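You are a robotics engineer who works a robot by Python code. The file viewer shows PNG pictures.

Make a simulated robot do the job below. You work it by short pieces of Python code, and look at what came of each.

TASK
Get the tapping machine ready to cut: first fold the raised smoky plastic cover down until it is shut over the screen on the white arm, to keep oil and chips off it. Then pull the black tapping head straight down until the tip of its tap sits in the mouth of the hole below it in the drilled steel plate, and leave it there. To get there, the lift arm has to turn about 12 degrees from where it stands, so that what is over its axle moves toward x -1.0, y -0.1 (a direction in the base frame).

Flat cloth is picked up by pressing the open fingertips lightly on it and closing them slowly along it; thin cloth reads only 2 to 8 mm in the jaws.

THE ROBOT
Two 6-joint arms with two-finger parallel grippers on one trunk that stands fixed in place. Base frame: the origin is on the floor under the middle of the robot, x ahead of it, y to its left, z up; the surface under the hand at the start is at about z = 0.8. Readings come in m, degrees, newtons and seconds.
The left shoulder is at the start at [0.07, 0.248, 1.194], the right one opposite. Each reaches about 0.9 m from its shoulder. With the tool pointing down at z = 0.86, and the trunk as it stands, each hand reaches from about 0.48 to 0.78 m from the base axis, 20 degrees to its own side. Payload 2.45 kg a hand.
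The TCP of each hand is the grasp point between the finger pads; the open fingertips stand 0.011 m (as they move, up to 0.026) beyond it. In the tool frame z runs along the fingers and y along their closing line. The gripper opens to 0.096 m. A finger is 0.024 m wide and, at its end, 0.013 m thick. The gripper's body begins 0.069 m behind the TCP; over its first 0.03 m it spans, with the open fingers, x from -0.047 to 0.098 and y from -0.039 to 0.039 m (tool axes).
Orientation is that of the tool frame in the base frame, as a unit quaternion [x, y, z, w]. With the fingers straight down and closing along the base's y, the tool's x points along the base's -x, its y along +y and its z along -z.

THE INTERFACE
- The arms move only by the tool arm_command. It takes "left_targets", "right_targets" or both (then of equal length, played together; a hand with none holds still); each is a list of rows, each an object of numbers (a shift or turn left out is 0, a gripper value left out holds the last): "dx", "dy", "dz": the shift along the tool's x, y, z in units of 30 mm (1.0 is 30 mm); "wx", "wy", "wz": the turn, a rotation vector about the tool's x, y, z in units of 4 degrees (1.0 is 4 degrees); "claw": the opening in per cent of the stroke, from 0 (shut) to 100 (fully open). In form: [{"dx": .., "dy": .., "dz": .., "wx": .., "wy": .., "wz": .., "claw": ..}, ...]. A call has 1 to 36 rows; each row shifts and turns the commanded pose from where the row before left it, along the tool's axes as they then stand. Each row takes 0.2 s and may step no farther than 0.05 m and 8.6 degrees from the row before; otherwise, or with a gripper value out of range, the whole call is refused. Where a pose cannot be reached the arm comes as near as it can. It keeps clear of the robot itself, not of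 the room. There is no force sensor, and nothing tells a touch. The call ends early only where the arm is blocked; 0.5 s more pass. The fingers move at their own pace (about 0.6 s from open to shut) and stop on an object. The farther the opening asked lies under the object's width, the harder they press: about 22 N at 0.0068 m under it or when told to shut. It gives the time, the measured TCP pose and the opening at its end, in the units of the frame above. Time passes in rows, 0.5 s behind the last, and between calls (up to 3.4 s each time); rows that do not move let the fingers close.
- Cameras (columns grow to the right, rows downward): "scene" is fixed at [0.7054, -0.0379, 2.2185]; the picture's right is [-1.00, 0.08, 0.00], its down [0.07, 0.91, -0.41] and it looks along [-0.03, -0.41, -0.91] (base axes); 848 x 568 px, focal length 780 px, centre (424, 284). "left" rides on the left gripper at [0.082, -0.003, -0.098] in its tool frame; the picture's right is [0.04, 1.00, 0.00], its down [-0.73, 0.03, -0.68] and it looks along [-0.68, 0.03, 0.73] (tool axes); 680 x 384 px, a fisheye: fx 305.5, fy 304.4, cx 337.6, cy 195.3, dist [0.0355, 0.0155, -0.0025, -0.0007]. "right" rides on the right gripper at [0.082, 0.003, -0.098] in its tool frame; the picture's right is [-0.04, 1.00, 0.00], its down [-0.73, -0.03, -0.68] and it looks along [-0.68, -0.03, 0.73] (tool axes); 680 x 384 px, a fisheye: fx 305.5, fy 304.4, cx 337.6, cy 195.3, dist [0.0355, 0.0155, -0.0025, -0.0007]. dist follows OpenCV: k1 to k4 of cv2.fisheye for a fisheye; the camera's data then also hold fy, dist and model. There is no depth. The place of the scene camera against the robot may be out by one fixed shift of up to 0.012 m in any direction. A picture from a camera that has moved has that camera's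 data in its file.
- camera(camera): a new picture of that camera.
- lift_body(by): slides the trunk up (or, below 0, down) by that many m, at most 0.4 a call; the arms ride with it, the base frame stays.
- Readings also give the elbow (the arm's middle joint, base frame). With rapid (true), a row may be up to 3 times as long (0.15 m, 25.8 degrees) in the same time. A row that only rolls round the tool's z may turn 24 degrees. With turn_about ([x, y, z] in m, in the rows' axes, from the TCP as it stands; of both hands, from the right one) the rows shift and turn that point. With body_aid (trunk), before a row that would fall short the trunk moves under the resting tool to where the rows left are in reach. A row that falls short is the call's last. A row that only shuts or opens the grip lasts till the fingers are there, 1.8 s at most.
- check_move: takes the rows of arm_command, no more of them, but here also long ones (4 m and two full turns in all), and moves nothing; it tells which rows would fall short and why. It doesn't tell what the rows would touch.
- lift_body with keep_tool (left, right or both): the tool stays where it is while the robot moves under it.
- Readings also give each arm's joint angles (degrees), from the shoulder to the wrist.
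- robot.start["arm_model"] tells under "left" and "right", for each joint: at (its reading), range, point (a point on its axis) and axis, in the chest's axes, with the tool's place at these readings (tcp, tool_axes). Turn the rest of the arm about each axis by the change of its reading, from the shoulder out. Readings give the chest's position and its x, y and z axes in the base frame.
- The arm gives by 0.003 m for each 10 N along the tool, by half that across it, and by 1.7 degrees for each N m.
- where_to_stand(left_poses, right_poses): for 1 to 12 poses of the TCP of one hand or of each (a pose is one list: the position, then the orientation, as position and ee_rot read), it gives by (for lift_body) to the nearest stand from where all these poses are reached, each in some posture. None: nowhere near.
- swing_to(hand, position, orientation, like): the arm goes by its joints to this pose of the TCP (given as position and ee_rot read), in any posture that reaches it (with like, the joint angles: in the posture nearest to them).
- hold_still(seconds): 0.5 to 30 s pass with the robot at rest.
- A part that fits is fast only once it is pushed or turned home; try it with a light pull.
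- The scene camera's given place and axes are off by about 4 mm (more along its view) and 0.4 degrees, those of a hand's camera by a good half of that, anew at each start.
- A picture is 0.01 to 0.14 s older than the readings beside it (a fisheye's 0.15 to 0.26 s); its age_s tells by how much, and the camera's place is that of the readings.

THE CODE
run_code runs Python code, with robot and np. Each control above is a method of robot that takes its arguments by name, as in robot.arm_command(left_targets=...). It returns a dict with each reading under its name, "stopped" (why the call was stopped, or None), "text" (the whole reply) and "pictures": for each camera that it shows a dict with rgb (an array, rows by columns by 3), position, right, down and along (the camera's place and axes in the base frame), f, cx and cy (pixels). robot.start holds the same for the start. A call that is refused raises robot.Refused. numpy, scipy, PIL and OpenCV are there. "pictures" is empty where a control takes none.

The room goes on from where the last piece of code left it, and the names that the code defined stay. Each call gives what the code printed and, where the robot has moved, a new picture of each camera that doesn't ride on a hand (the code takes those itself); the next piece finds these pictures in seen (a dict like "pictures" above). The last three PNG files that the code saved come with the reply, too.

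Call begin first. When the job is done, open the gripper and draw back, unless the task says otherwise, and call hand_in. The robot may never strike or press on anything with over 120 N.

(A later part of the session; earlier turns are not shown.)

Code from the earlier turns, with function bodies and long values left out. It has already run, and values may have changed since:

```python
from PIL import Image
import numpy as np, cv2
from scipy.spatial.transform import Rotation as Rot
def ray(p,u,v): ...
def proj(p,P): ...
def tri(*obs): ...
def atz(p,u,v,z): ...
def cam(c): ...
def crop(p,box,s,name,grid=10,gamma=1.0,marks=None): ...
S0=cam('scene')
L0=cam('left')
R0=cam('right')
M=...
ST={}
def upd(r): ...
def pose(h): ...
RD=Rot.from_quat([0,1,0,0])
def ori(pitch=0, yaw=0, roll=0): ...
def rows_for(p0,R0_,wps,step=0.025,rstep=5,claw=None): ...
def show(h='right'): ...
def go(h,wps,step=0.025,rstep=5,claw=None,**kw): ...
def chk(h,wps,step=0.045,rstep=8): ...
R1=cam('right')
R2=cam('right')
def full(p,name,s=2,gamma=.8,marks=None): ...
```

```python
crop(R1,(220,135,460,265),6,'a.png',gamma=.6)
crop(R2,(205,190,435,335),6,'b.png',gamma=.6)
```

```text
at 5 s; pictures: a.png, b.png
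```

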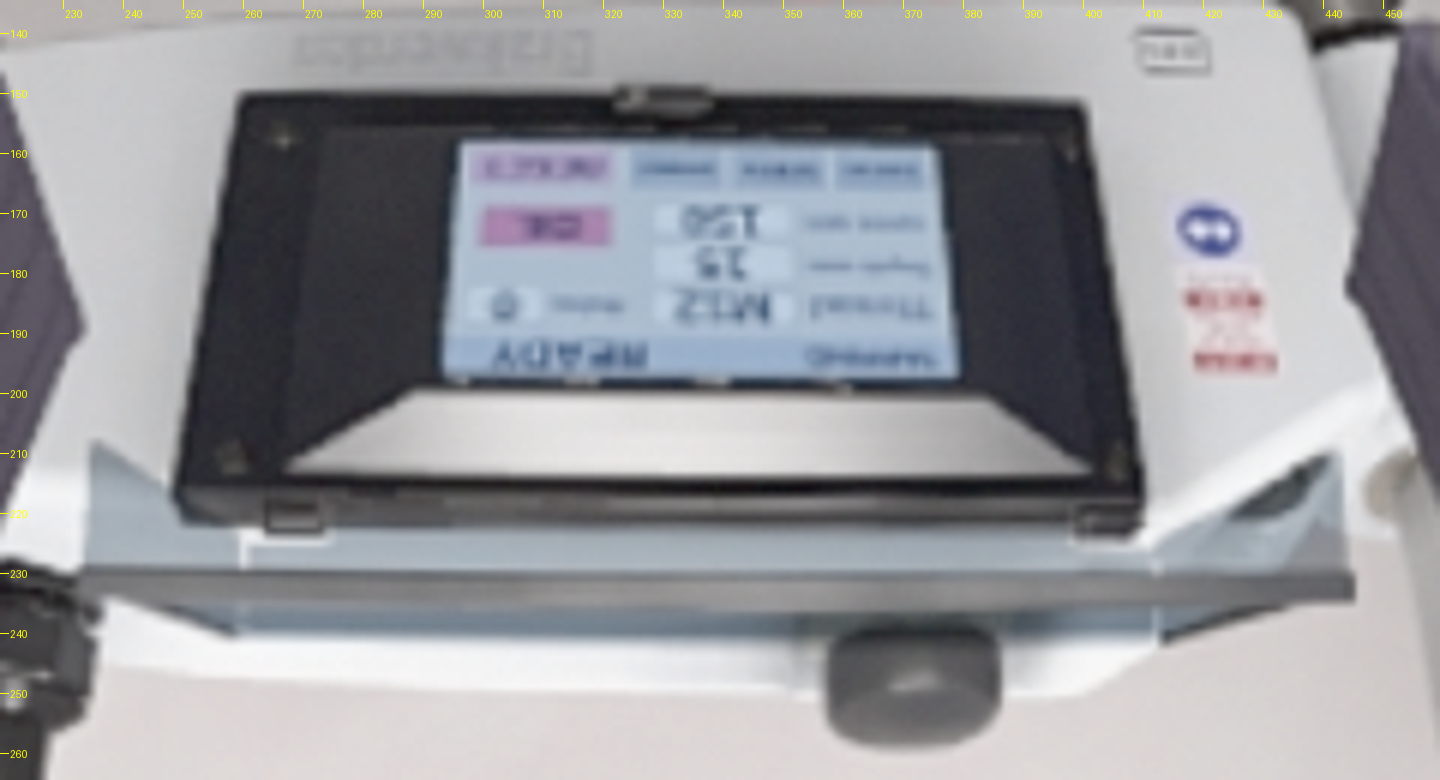

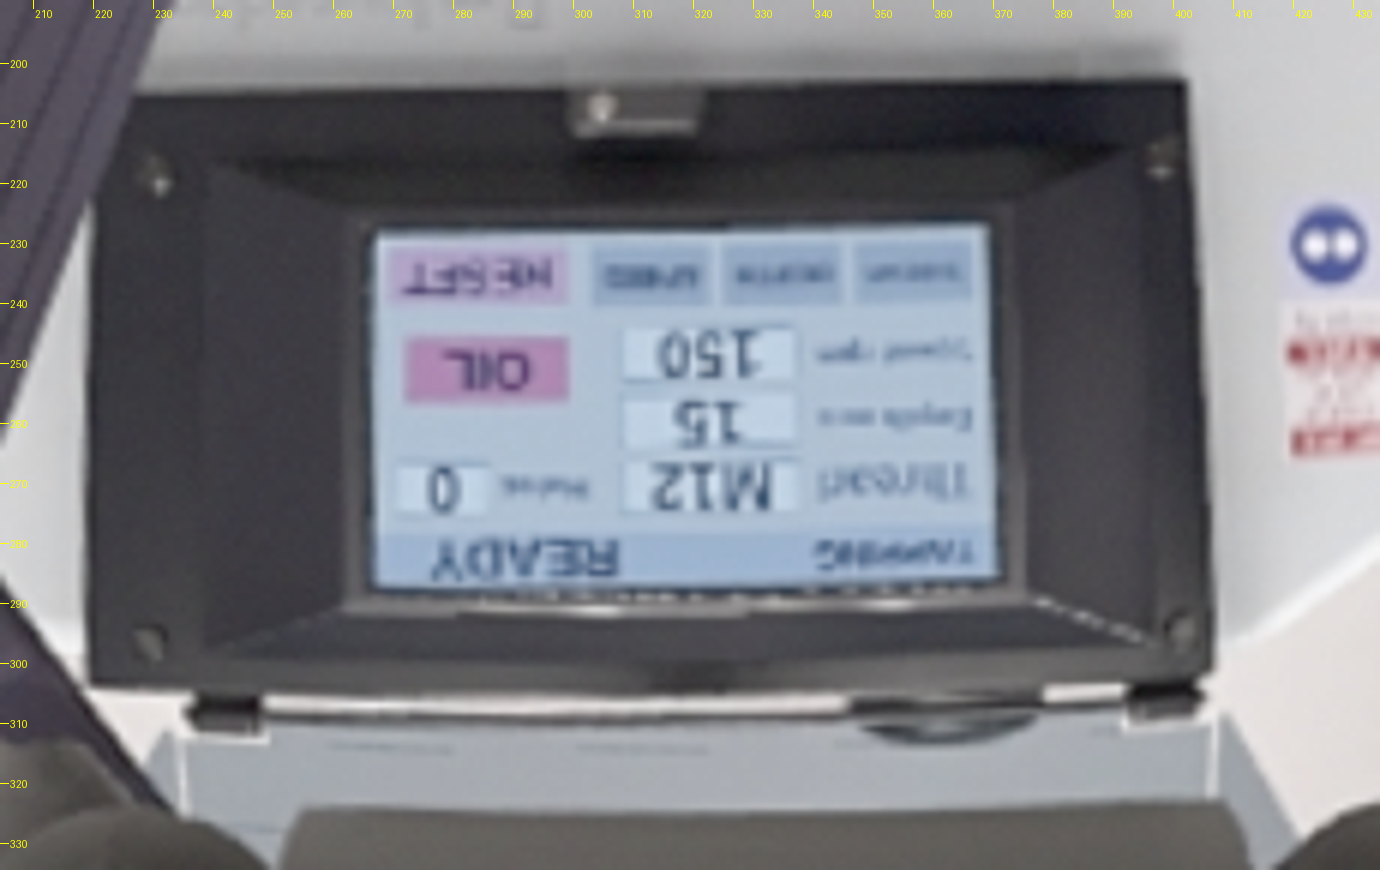

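```python
print('hinge -y',tri((R1,268.5,220.5),(R2,242,308.5)))
print('hinge +y',tri((R1,404,221.5),(R2,398.5,306)))
print('catch',tri((R1,330,151),(R2,310,208),(R0,310,205),(L0,113.5,164)))
print('frame bot +y',tri((R1,400,151.7),(R2,402,202.5),(R0,360,205.7),(L0,144.5,165.7)))
print('frame top +y',tri((R1,410,217),(R2,406.5,302)))
print('frame top -y',tri((R1,248.5,216),(R2,219,303.5)))
print('lcd tl',tri((R1,293.3,197),(R2,267,287),(R0,281,232.5),(L0,83,180)))
print('lcd tr',tri((R1,379,197.3),(R2,371,285.5),(R0,340.5,234.5),(L0,114,182.5)))
print('lcd br',tri((R1,375.3,158.5),(R2,368.7,226.7),(R0,340.5,209),(L0,125,166)))
print('free -y',tri((R1,233,231),(R0,241,241.5),(L0,41.5,177)))
print('free +y',tri((R1,445,232.5),(R0,372.5,245.5),(L0,100,183)))
print('tip -y',tri((R1,234.5,208),(R0,243,229),(L0,45.5,170.5)))
print('tip +y',tri((R1,442,209.5),(R0,371.5,232.5),(L0,103.5,174)))
print('back -y',tri((R1,259.5,240),(R0,256,261),(L0,65.5,196.5)))
print('back +y',tri((R1,412.5,241),(R0,365,263.5),(L0,121,203)))
```

```text
hinge -y (array([ 0.879 , -0.3845,  1.113 ]), [0.0007, 0.0007])
hinge +y (array([ 0.8901, -0.2261,  1.113 ]), [0.0011, 0.0011])
catch (array([ 0.8889, -0.3136,  1.0059]), [0.0027, 0.0025, 0.0011, 0.0024])
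frame bot +y (array([ 0.897 , -0.2167,  1.0027]), [0.0022, 0.002, 0.0016, 0.002])
frame top +y (array([ 0.887 , -0.2185,  1.1088]), [0.0014, 0.0014])
frame top -y (array([ 0.8754, -0.4084,  1.1086]), [0.0007, 0.0007])
lcd tl (array([ 0.8747, -0.356 ,  1.0868]), [0.0023, 0.0029, 0.002, 0.0031])
lcd tr (array([ 0.8806, -0.2545,  1.0873]), [0.0029, 0.0026, 0.0014, 0.0022])
lcd br (array([ 0.8779, -0.2546,  1.0293]), [0.0021, 0.002, 0.0011, 0.0017])
free -y (array([ 0.8086, -0.3961,  1.1586]), [0.0017, 0.0005, 0.0013])
free +y (array([ 0.8164, -0.2082,  1.1634]), [0.0017, 0.002, 0.0011])
tip -y (array([ 0.8054, -0.3972,  1.1379]), [0.0008, 0.0009, 0.0004])
tip +y (array([ 0.8104, -0.2087,  1.1435]), [0.0015, 0.0014, 0.0006])
back -y (array([ 0.8965, -0.3992,  1.129 ]), [0.0008, 0.0014, 0.002])
back +y (array([ 0.904 , -0.2164,  1.1321]), [0.0006, 0.0004, 0.0005])
at 5 s; pictures: none, as the robot has not moved
```

```python
chk('right',[([0.66,-0.24,1.08],ori(35,0)),([0.72,-0.17,1.10],ori(40,-40))])
chk('right',[([0.66,-0.24,1.08],ori(35,0)),([0.74,-0.12,1.10],ori(40,-55))])
chk('right',[([0.66,-0.24,1.08],ori(35,0)),([0.60,-0.30,1.05],ori(35,-90))])
chk('right',[([0.66,-0.24,1.08],ori(35,0)),([0.60,-0.30,1.05],ori(35,-90)),([0.47,-0.42,0.95],ori(30,-90))])
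```

```text
8 right hand would fall short: row 7, 8 (row 7: the arm would meet the robot's body; short by 0.016 m and 7.0 degrees; the last pose is in reach with the trunk moved by 0.15 m; with body_aid the robot looks for a place from which the rows are in reach)
9 right hand would fall short: row 6, 7, 8, 9 (row 6: the arm would meet the robot's body; short by 0.021 m and 8.0 degrees; the last pose is in reach with the trunk moved by 0.15 m; with body_aid the robot looks for a place from which the rows are in reach)
14 right hand would fall short: row 3, 4 (row 3: the arm can't take that pose from this posture; short by 0.006 m and 6.0 degrees; another posture of the arm reaches the last pose; with body_aid the robot looks for a place from which the rows are in reach)
19 right hand would fall short: row 3, 4 (row 3: the arm can't take that pose from this posture; short by 0.006 m and 6.0 degrees; another posture of the arm reaches the last pose; with body_aid the robot looks for a place from which the rows are in reach)
at 5 s; pictures: scene
```

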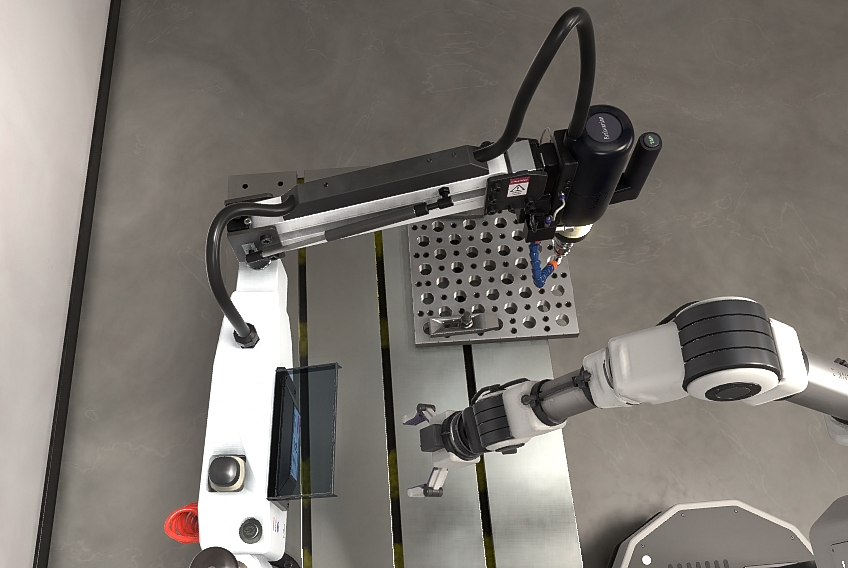

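```python
from scipy.optimize import least_squares
AM=robot.start['arm_model']
def fk(h,q,chest=None,pts=False):
    m=AM[h];T=np.eye(4);P=[]
    for i in range(7):
        a=np.array(m['axis'][i]);p=np.array(m['point'][i])
        P.append((T@np.r_[p,1])[:3])
        if np.linalg.norm(a)<.5: continue
        Rm=Rot.from_rotvec(a/np.linalg.norm(a)*np.radians(q[i]-m['at'][i])).as_matrix()
        Ti=np.eye(4);Ti[:3,:3]=Rm;Ti[:3,3]=p-Rm@p;T=T@Ti
    C=np.array(ST['chest axes']).T;c=np.array(ST['chest position'] if chest is None else chest)
    pos=c+C@(T@np.r_[m['tcp'],1])[:3]
    R=Rot.from_matrix(C@T[:3,:3]@np.array(m['tool_axes']).T)
    if pts: return pos,R,[c+C@x for x in P]
    return pos,R
def ik(h,P,Q,q0=None,chest=None):
    q0=np.array(ST[h+'_joint angles'] if q0 is None else q0,float);idx=[0,1,3,4,5,6]
    rg=np.array(AM[h]['range'])[idx]
    def f(x):
        q=np.zeros(7);q[idx]=x;p,R=fk(h,q,chest)
        return np.r_[(p-P)*10,(R*Q.inv()).as_rotvec()]
    s=least_squares(f,np.clip(q0[idx],rg[:,0]+.01,rg[:,1]-.01),bounds=(rg[:,0],rg[:,1]))
    q=np.zeros(7);q[idx]=s.x
    return q.round(1),round(float(np.linalg.norm(s.fun)),4)
print(fk('right',ST['right_joint angles'])[0],pose('right')[0])
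for P,o in [([0.72,0.02,1.15],ori(20,-60)),([0.74,0.0,1.12],ori(25,-70)),([0.76,0.02,1.12],ori(25,-70))]:
    print(ik('left',np.array(P),o))
    chk('left',[([0.62,0.2,1.3],ori(0,-20)),(P,o)])
```

```text
[ 0.69611472 -0.28089448  1.0335964 ] [ 0.7015 -0.2805  1.032 ]
(array([126.1, -15.9,   0. ,  47.8,  26.1, -65. , -54.6]), 0.0)
10 every row is in reach
(array([117.8, -15. ,   0. ,  37.9,  30. , -67. , -64.8]), 0.0)
11 every row is in reach
(array([111. , -12.5,   0. ,  24.2,  26.5, -73.8, -62.5]), 0.0)
11 every row is in reach
at 5 s; pictures: scene
```

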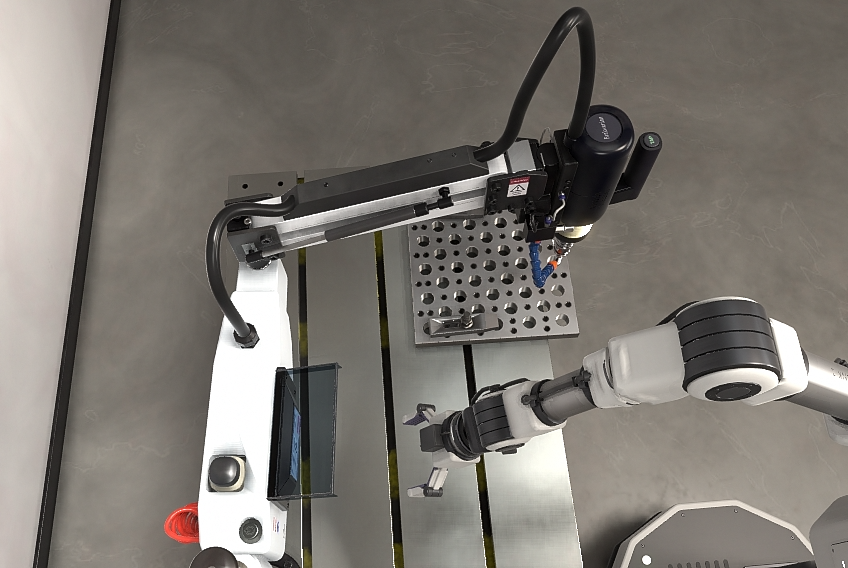

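```python
go('left',[([0.62,0.2,1.3],ori(0,-20)),([0.76,0.0,1.08],ori(32,-68))])
L1=cam('left');full(L1,'a.png')
```

```text
left [0.7618 0.0019 1.079 ] z [ 0.204 -0.492 -0.847] x [-0.317  0.785 -0.532] open 0.096 q [115.5, -13.3, 0.0, 43.0, 38.1, -57.4, -71.9] elbow [0.4129, 0.1628, 1.323] chest [0.0063, -0.0001, 1.1929] stopped None
 err [ 0.0018  0.0019 -0.001 ] [-0.06 -0.29  0.13]
at 11 s; pictures: scene, a.png
```

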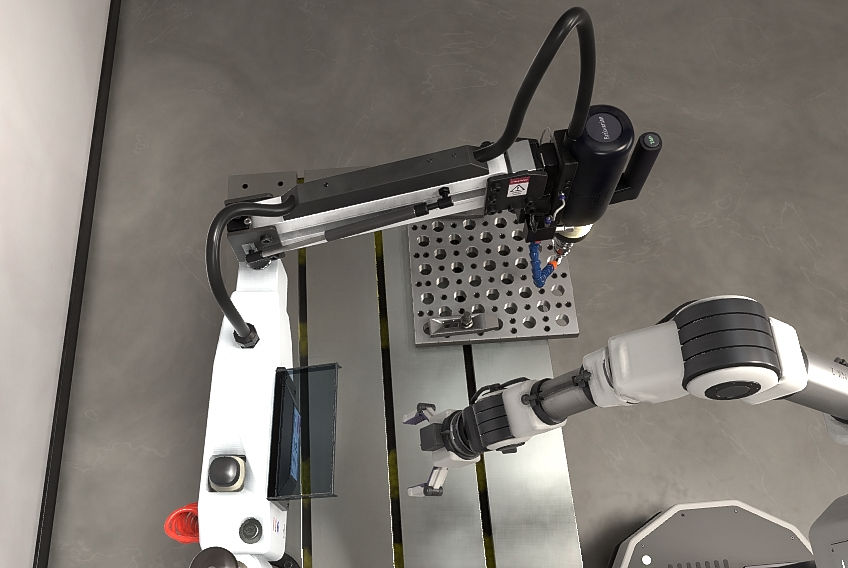

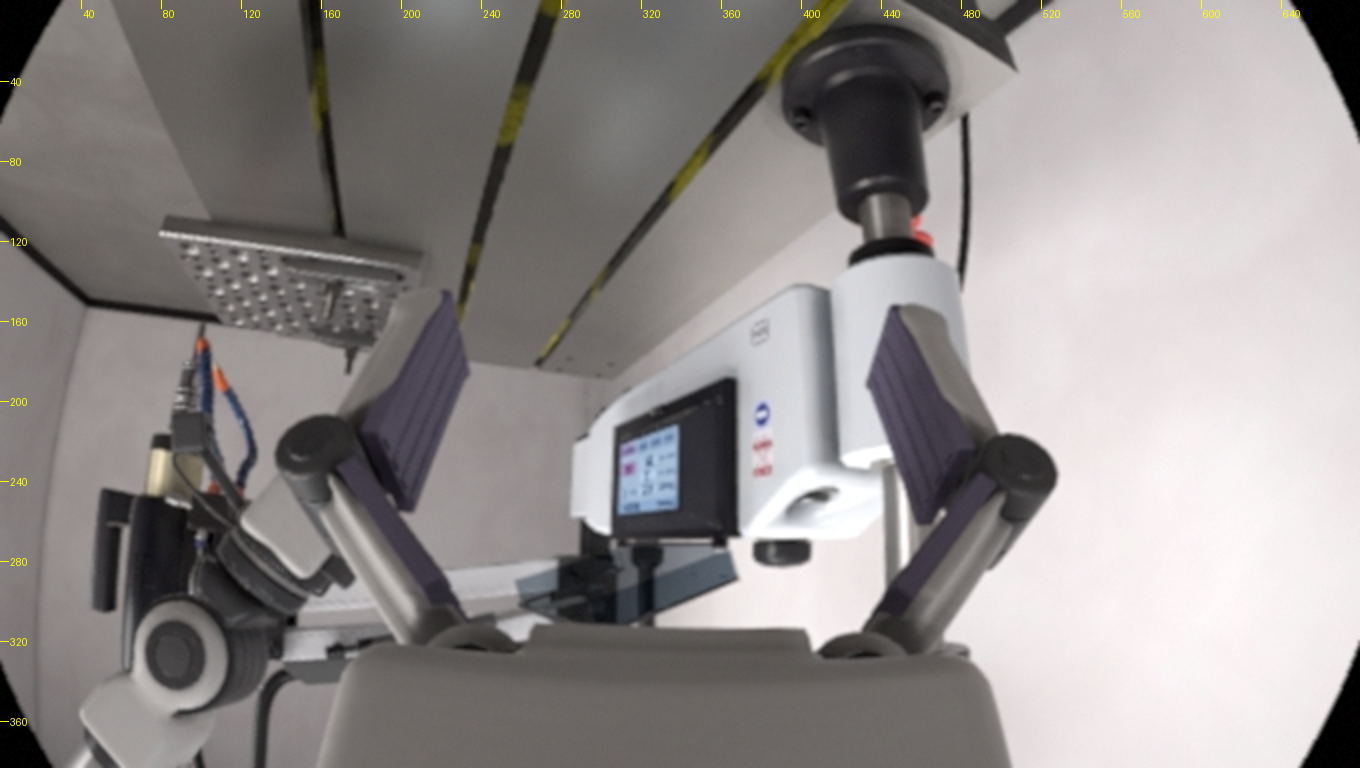

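```python
H=np.array([0.888,-0.300,1.112]); nn=np.array([1,-0.05,0]);nn/=np.linalg.norm(nn); ez=np.array([0,0,1.])
YAW=-3
def cover_pose(th,phi,r=0.060,off=0.0):
    t=np.radians(th);m=-np.cos(t)*nn+np.sin(t)*ez;a=-np.sin(t)*nn-np.cos(t)*ez
    Q=ori(phi,YAW);z=Q.apply([0,0,1]);x=Q.apply([1,0,0])
    C=H+(0.021+off)*m+r*a
    # fingertip as a circle of radius 0.011 centred 0.014 beyond TCP
    return C+0.011*m-0.014*z,Q
q=None
for th,phi,off in [(109,35,.04),(109,35,0),(90,37,0),(70,40,0),(50,44,0),(30,48,0),(15,50,0),(0,52,0)]:
    P,Q=cover_pose(th,phi,off=off);q,e=ik('right',P,Q,q);print(th,P.round(3),q,e)
go('left',[([0.775,-0.01,1.12],ori(42,-66))])
```

```text
109 [ 0.847 -0.298  1.211] [117.4   3.7   0.   25.1  -1.5 -57.2  -0.4] 0.0
109 [ 0.834 -0.297  1.173] [ 1.227e+02  3.900e+00  0.000e+00  4.310e+01 -2.300e+00 -4.450e+01
  1.000e-01] 0.0
90 [ 0.82  -0.297  1.155] [126.6   4.1   0.   55.3  -3.2 -34.2   0.9] 0.0
70 [ 0.812 -0.296  1.132] [128.1   4.3   0.   64.   -4.4 -24.    2. ] 0.0
50 [ 0.812 -0.296  1.108] [127.4   4.5   0.   69.3  -6.6 -14.    4. ] 0.0
30 [ 0.82  -0.297  1.085] [124.9   4.6   0.   70.8 -11.6  -6.1   9.1] 0.0
15 [ 0.831 -0.297  1.071] [122.2   4.5   0.   69.  -16.8  -3.3  14.4] 0.0
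0 [ 0.845 -0.298  1.061] [119.2   4.4   0.   65.6 -24.8  -1.6  22.5] 0.0
left [ 0.7709 -0.0115  1.1219] z [ 0.266 -0.613 -0.744] x [-0.307  0.678 -0.668] open 0.096 q [118.3, -12.3, 0.0, 45.1, 49.2, -55.5, -76.7] elbow [0.409, 0.166, 1.3398] chest [0.0064, -0.0001, 1.1929] stopped None
 err [-0.0041 -0.0015  0.0019] [-0.1   0.44 -0.05]
at 13 s; pictures: scene
```

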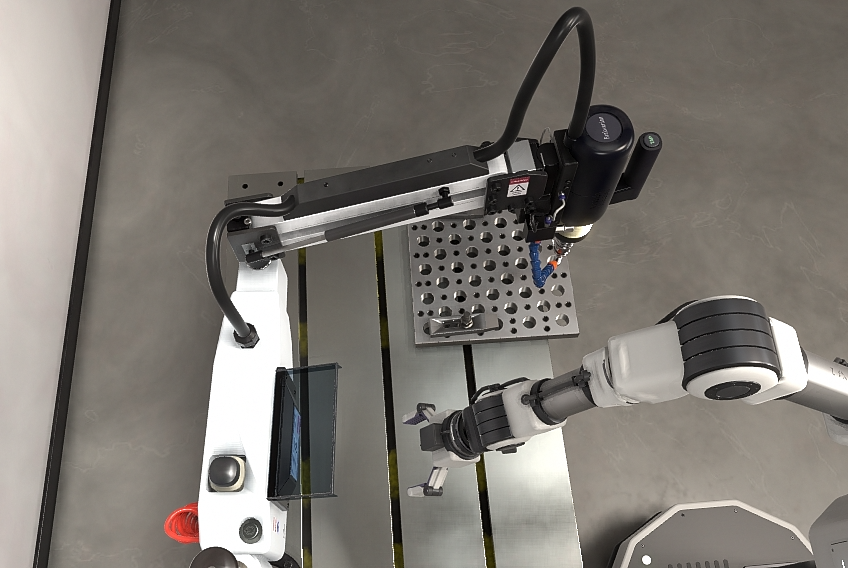

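```python
np.set_printoptions(suppress=True,linewidth=160)
P,Q=cover_pose(109,35,off=.03)
go('right',[([0.70,-0.28,1.12],ori(28,YAW)),([0.72,-0.295,1.22],ori(33,YAW)),([0.80,-0.297,1.225],Q),(P,Q)],claw=0)
def rot180(name):
    Image.open(name).rotate(180).save(name)
L2=cam('left');R3=cam('right');full(L2,'a.png');full(R3,'b.png')
```

```text
right [ 0.8402 -0.2989  1.2026] z [ 0.575 -0.028 -0.818] x [-0.816  0.043 -0.576] open 0.0002 q [122.3, 3.8, 0.0, 36.8, -2.0, -50.0, 0.1] elbow [0.4008, -0.2723, 1.3656] chest [0.0061, -0.0, 1.193] stopped None
 err [-0.0033 -0.0011  0.001 ] [ 0.09 -0.17  0.03]
at 16 s; pictures: scene, a.png, b.png
```

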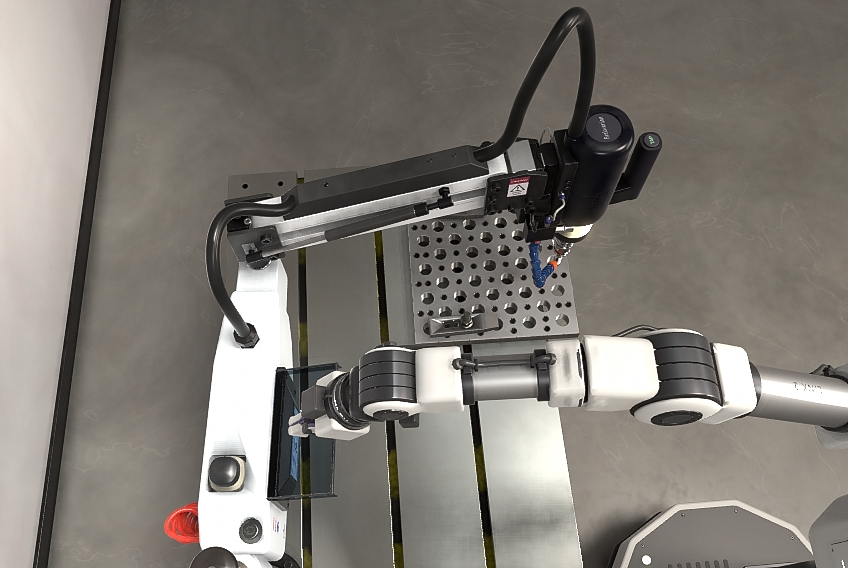

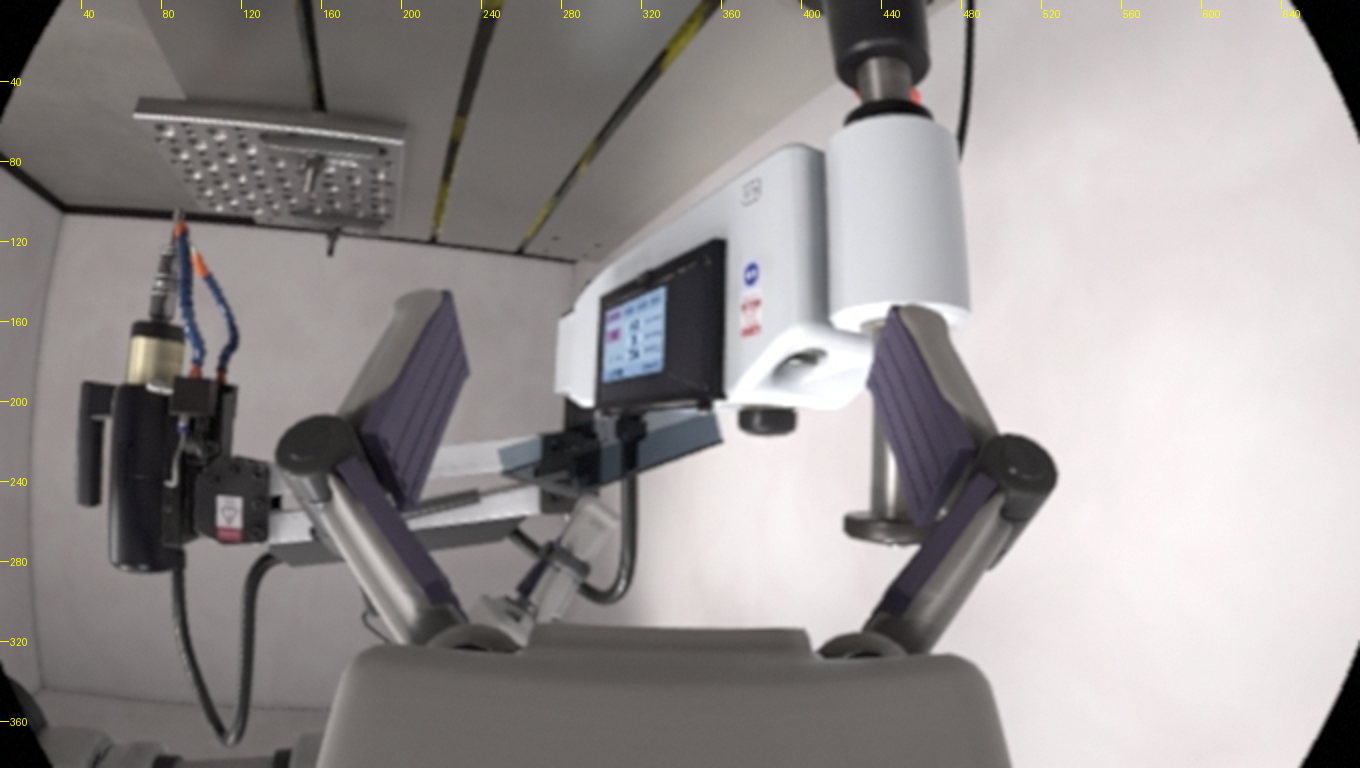

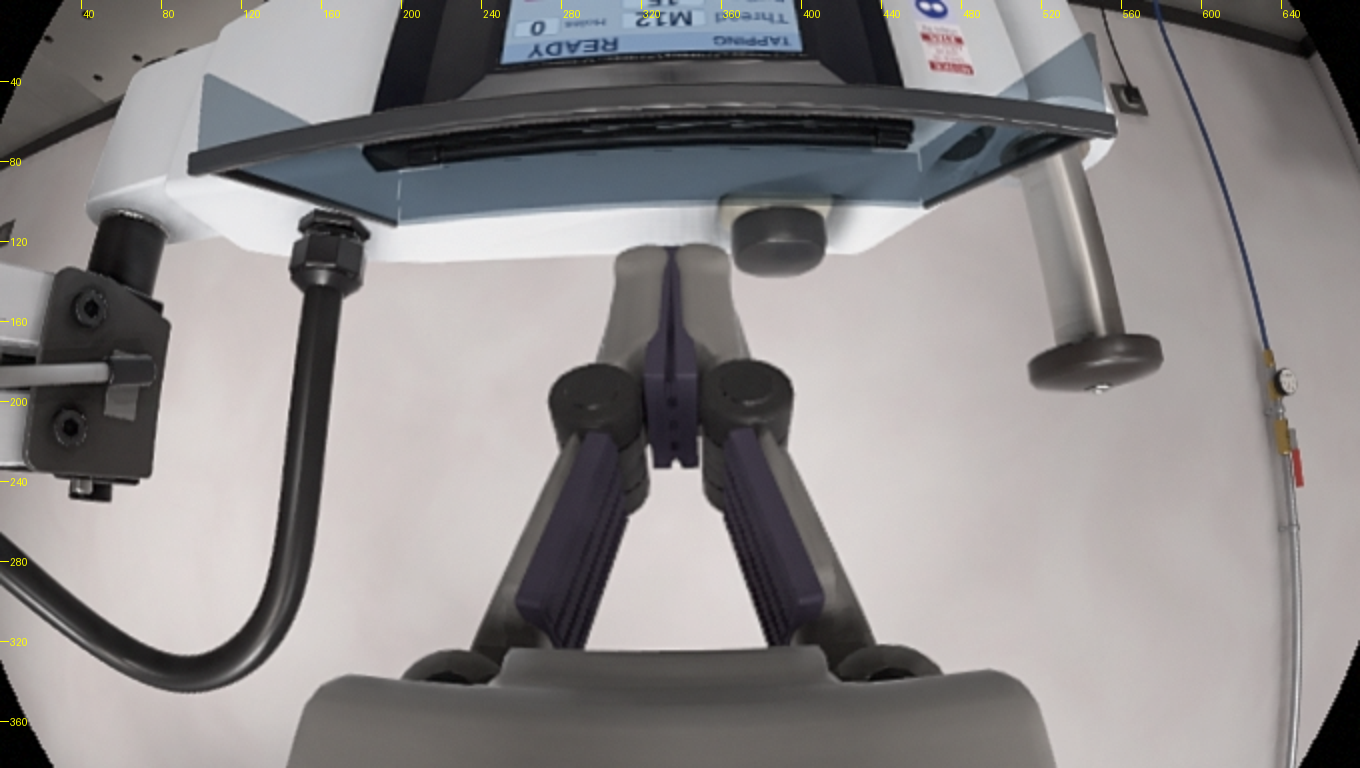

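```python
def phi_of(th): return 45-10*th/109
wps=[cover_pose(109,35,off=.008)]+[cover_pose(t,phi_of(t)) for t in (109,102,95,88,81,75)]
go('right',wps,step=0.006,claw=0)
L3=cam('left');R4=cam('right');crop(L3,(200,100,420,320),5,'a.png',gamma=.8);full(R4,'b.png')
```

```text
right [ 0.8165 -0.2942  1.1372] z [ 0.614 -0.035 -0.788] x [-0.787  0.041 -0.615] open 0.0002 q [127.8, 4.0, 0.0, 61.2, -4.1, -28.4, 1.9] elbow [0.3842, -0.2753, 1.4017] chest [0.0068, -0.0001, 1.1929] stopped None
 err [ 0.0033  0.002  -0.0012] [-0.14  0.17 -0.08]
at 20 s; pictures: scene, a.png, b.png
```

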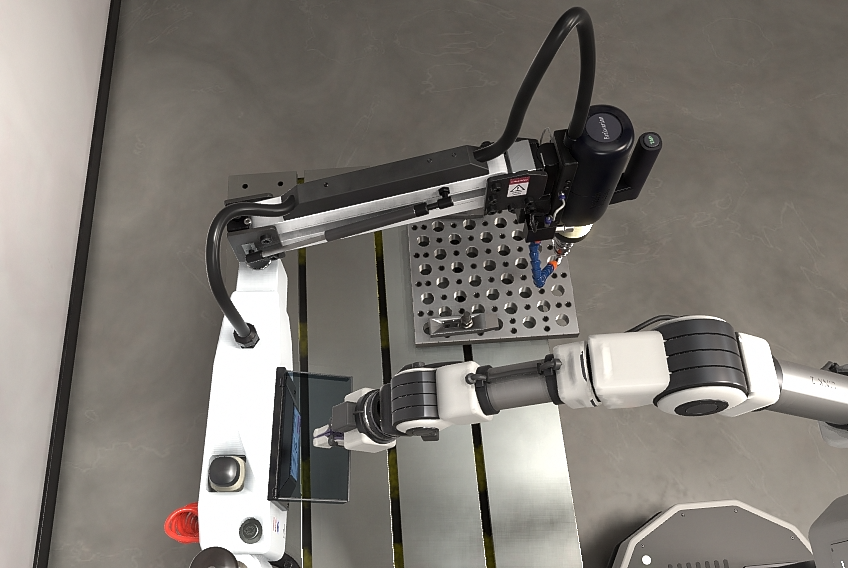

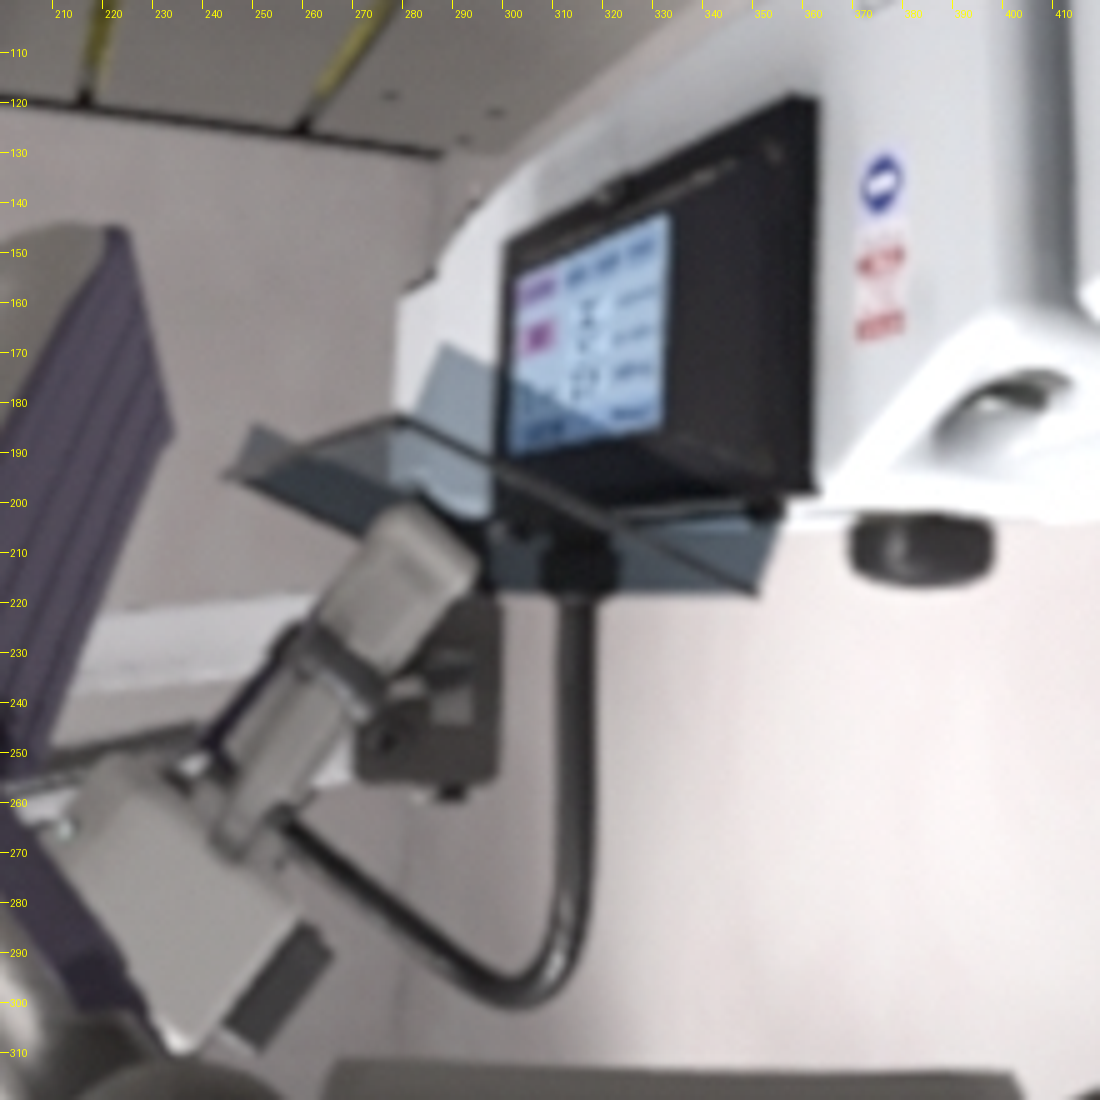

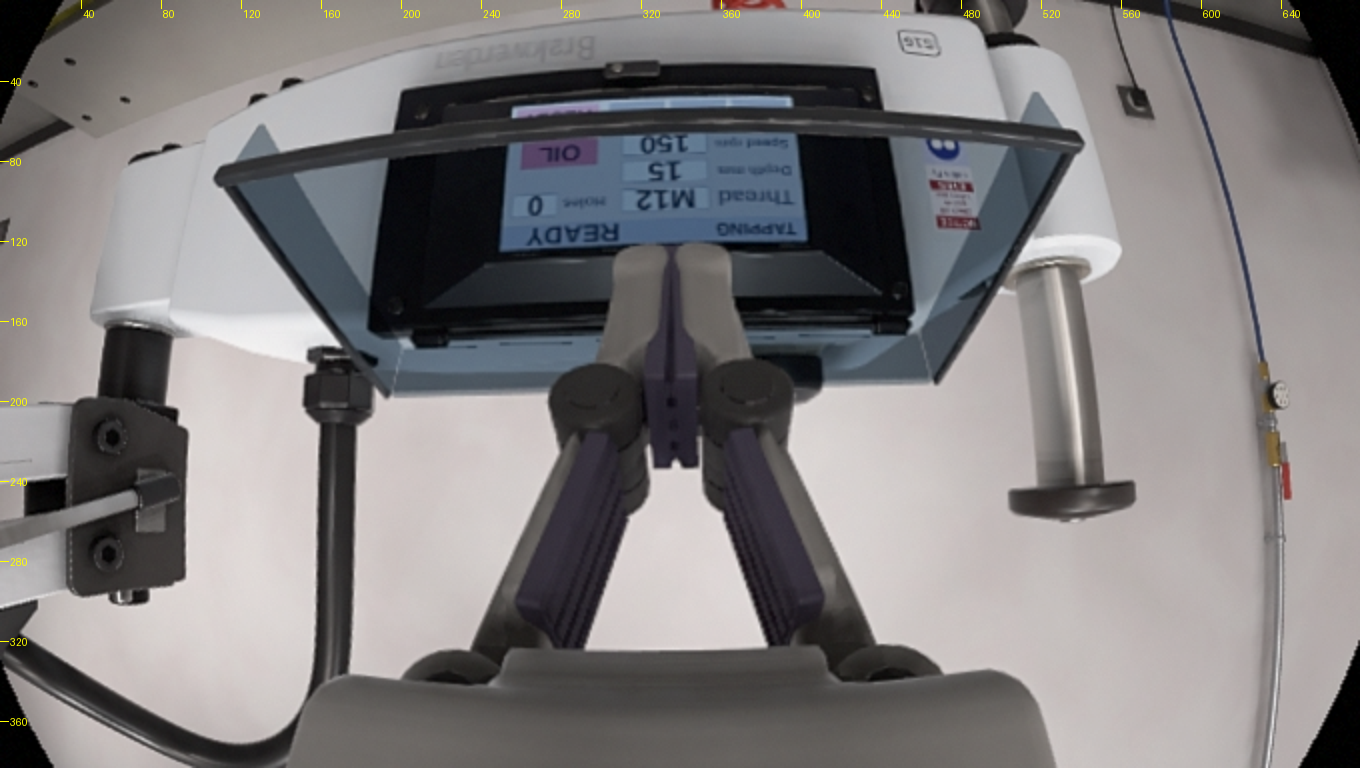

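```python
a=tri((R4,541,72),(L3,279.5,183.5));b=tri((R4,467,191),(L3,351,219));c=tri((R4,517.5,46),(L3,288,168));d=tri((R4,444,163.5),(L3,352.5,201.5))
print(a,b,c,d)
v=a[0]-b[0];print(np.degrees(np.arctan2(-v@nn,-v[2])),np.linalg.norm(v))
wps=[cover_pose(t,phi_of(t)) for t in (68,61,54,47,40,33,26,20)]
go('right',wps,step=0.006,claw=0)
L4=cam('left');R5=cam('right');crop(L4,(220,80,420,260),5,'a.png',gamma=.8);full(R5,'b.png')
```

```text
(array([ 0.7968, -0.2046,  1.0977]), [0.0012, 0.0012]) (array([ 0.8879, -0.214 ,  1.1322]), [0.0, 0.0]) (array([ 0.8054, -0.2074,  1.0793]), [0.0019, 0.0019]) (array([ 0.8958, -0.2261,  1.1106]), [0.0003, 0.0003])
69.33193930517776 0.0978663374199731
right [ 0.8279 -0.2992  1.0766] z [ 0.679 -0.031 -0.733] x [-0.732  0.041 -0.68 ] open 0.0002 q [122.9, 4.6, 0.0, 65.0, -4.2, -14.6, 1.9] elbow [0.3992, -0.2772, 1.3727] chest [0.0067, -0.0001, 1.1929] stopped None
 err [-0.     -0.0022 -0.0002] [0.32 0.3  0.04]
at 24 s; pictures: scene, a.png, b.png
```

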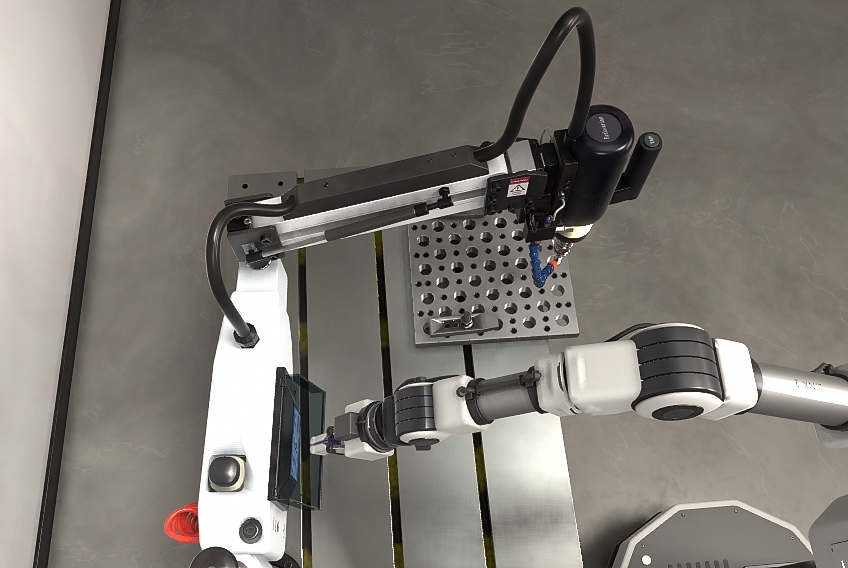

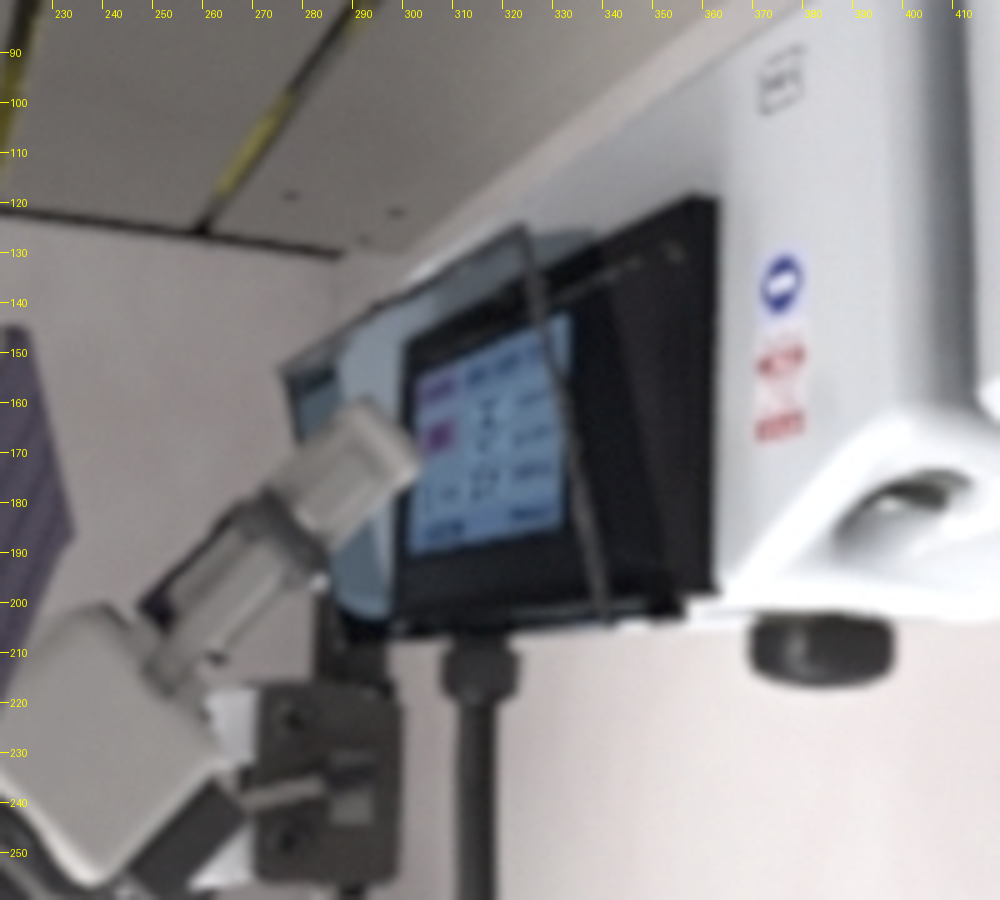

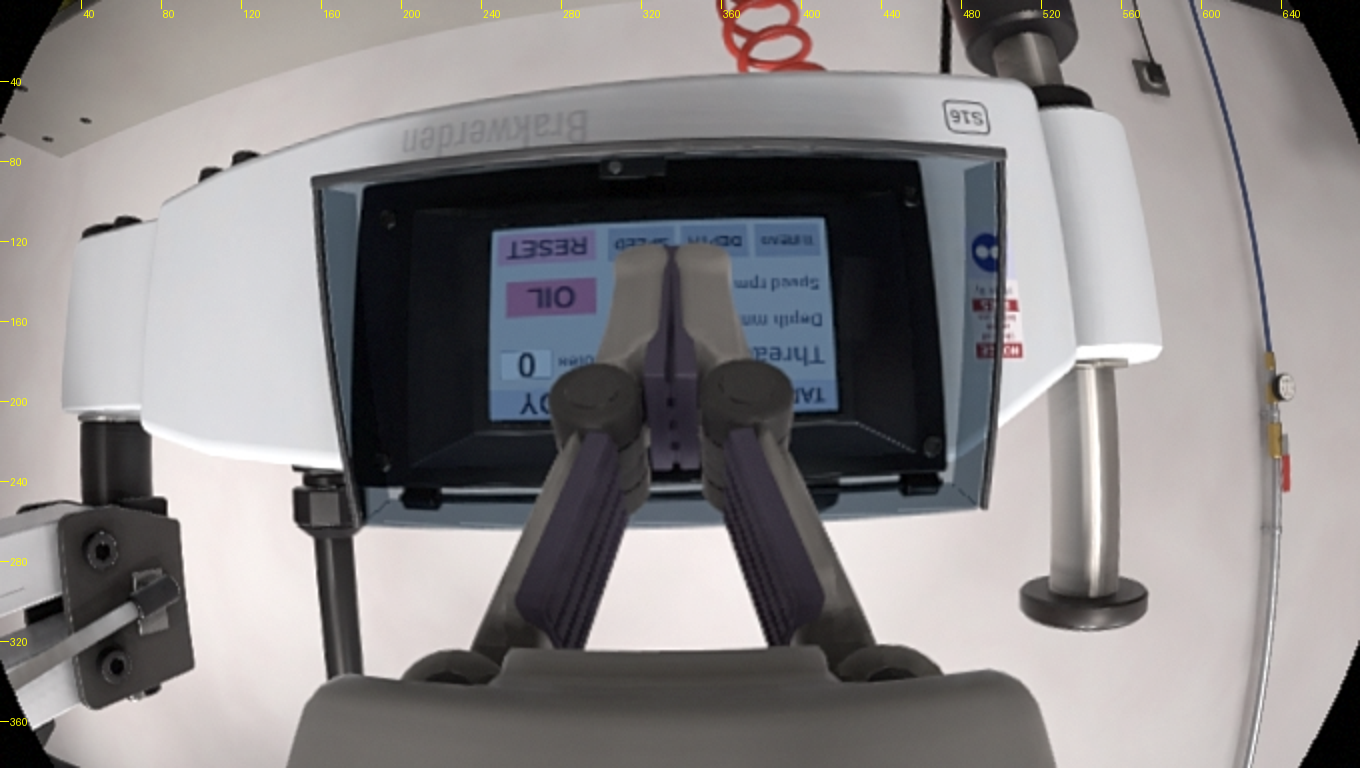

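```python
a=tri((R5,503,74.5),(L4,324.5,125));b=tri((R5,494,254),(L4,341,205))
print(a,b)
v=a[0]-b[0];print(np.degrees(np.arctan2(-v@nn,-v[2])),np.linalg.norm(v))
wps=[cover_pose(t,phi_of(t),r=0.063) for t in (14,9,5)]
go('right',wps,step=0.003,claw=0)
L5=cam('left');R6=cam('right');crop(L5,(270,100,390,230),8,'a.png',gamma=.55);full(R6,'b.png')
```

```text
(array([ 0.8456, -0.2087,  1.0231]), [0.0029, 0.0029]) (array([ 0.8724, -0.2109,  1.1173]), [0.0005, 0.0005])
15.924103639247802 0.09796285010145432
right [ 0.8403 -0.2962  1.0635] z [ 0.705 -0.038 -0.708] x [-0.707  0.034 -0.706] open 0.0002 q [120.0, 4.1, 0.0, 62.5, -5.3, -12.2, 3.1] elbow [0.409, -0.2737, 1.3554] chest [0.0068, -0.0001, 1.1929] stopped None
 err [-0.0006  0.0014  0.0015] [-0.18 -0.38  0.08]
at 26 s; pictures: scene, a.png, b.png
```

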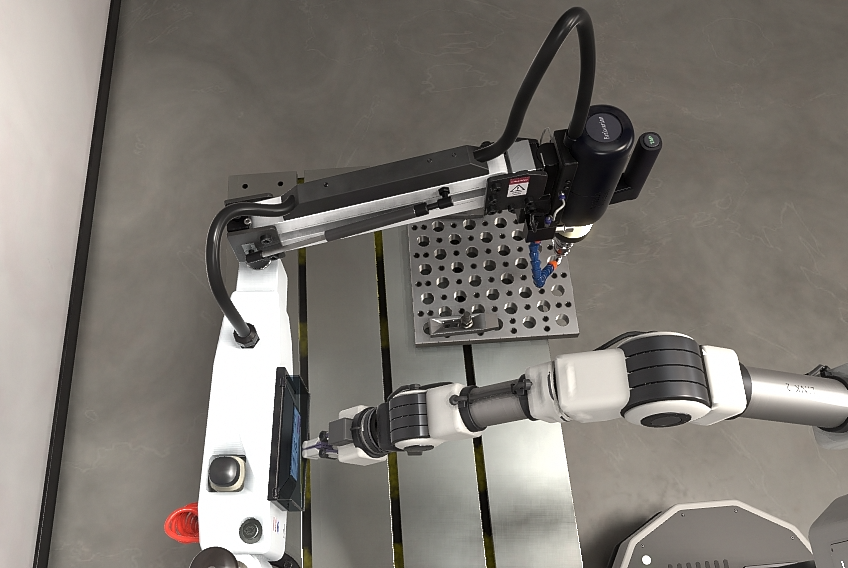

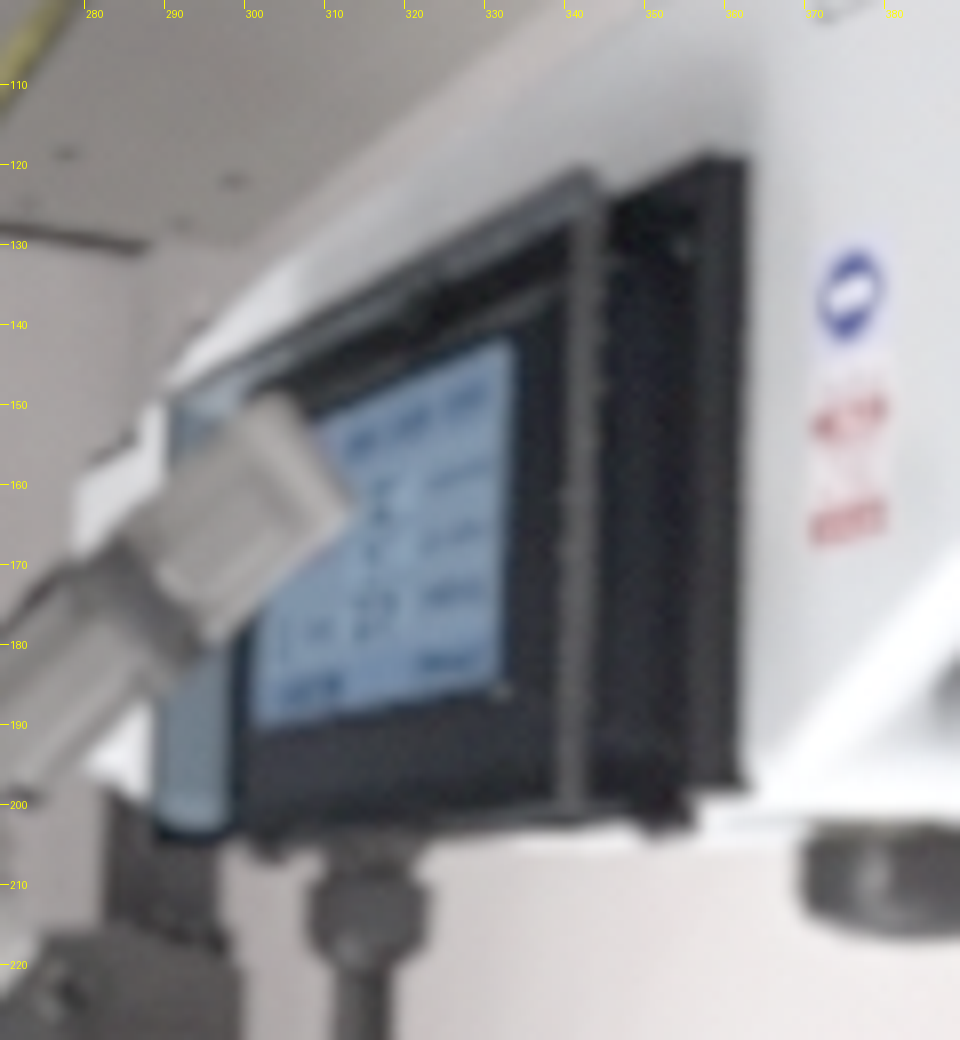

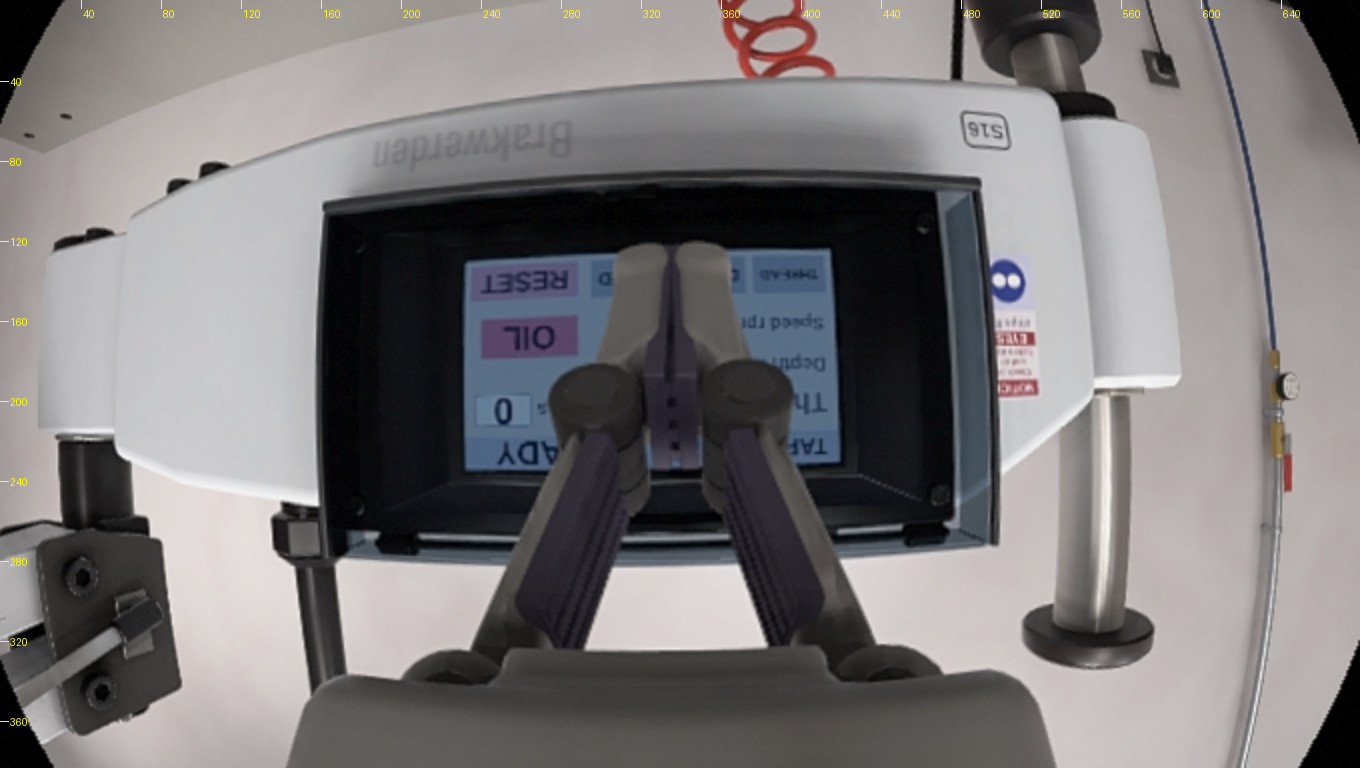

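```python
def nudge(h,dv,n=1,claw=None,drot=None):
    p,R=pose(h);d=R.inv().apply(np.array(dv,float))/0.03/n
    row=dict(dx=float(d[0]),dy=float(d[1]),dz=float(d[2]))
    if drot is not None:
        w=R.inv().apply(np.array(drot,float))/4/n;row.update(wx=float(w[0]),wy=float(w[1]),wz=float(w[2]))
    if claw is not None: row['claw']=claw
    r=upd(robot.arm_command(**{h+'_targets':[row]*n}))
    p2,R2=pose(h);print('moved',(p2-p).round(4),'of',np.round(dv,4),'rot',np.degrees((R2*R.inv()).as_rotvec()).round(2),'at',p2,'open',ST[h+'_opening'],r['stopped'])
    return r
def edge(p):
    g=p['rgb'].astype(float).mean(2)
    out=[]
    for v0,v1 in [(128,138),(185,195)]:
        pr=g[v0:v1,335:350].mean(0);i=int(np.argmax(pr[3:]))+3
        w=np.clip(pr[i-2:i+3]-pr[i-2:i+3].min(),0,None)
        out.append(round(335+i-2+(w*np.arange(len(w))).sum()/w.sum(),2))
    return out
print(edge(L5))
ims=[L5]
for i in range(2):
    nudge('right',nn*0.002,2)
    ims.append(cam('left'));print(edge(ims[-1]))
W=np.hstack([p['rgb'][108:212,325:372] for p in ims]);W=(255*(W/255.)**.55).astype(np.uint8)
Image.fromarray(W).resize((W.shape[1]*9,W.shape[0]*9),Image.BICUBIC).save('a.png')
```

```text
[np.float64(342.8), np.float64(340.92)]
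moved [ 0.0018 -0.0002 -0.0001] of [ 0.002  -0.0001  0.    ] rot [0. 0. 0.] at [ 0.8421 -0.2964  1.0634] open 0.0002 None
[np.float64(343.39), np.float64(341.22)]
moved [ 0.002  -0.0011  0.0001] of [ 0.002  -0.0001  0.    ] rot [ 0.05  0.36 -0.11] at [ 0.8441 -0.2975  1.0635] open 0.0002 None
[np.float64(343.96), np.float64(341.97)]
at 28 s; pictures: scene, a.png
```

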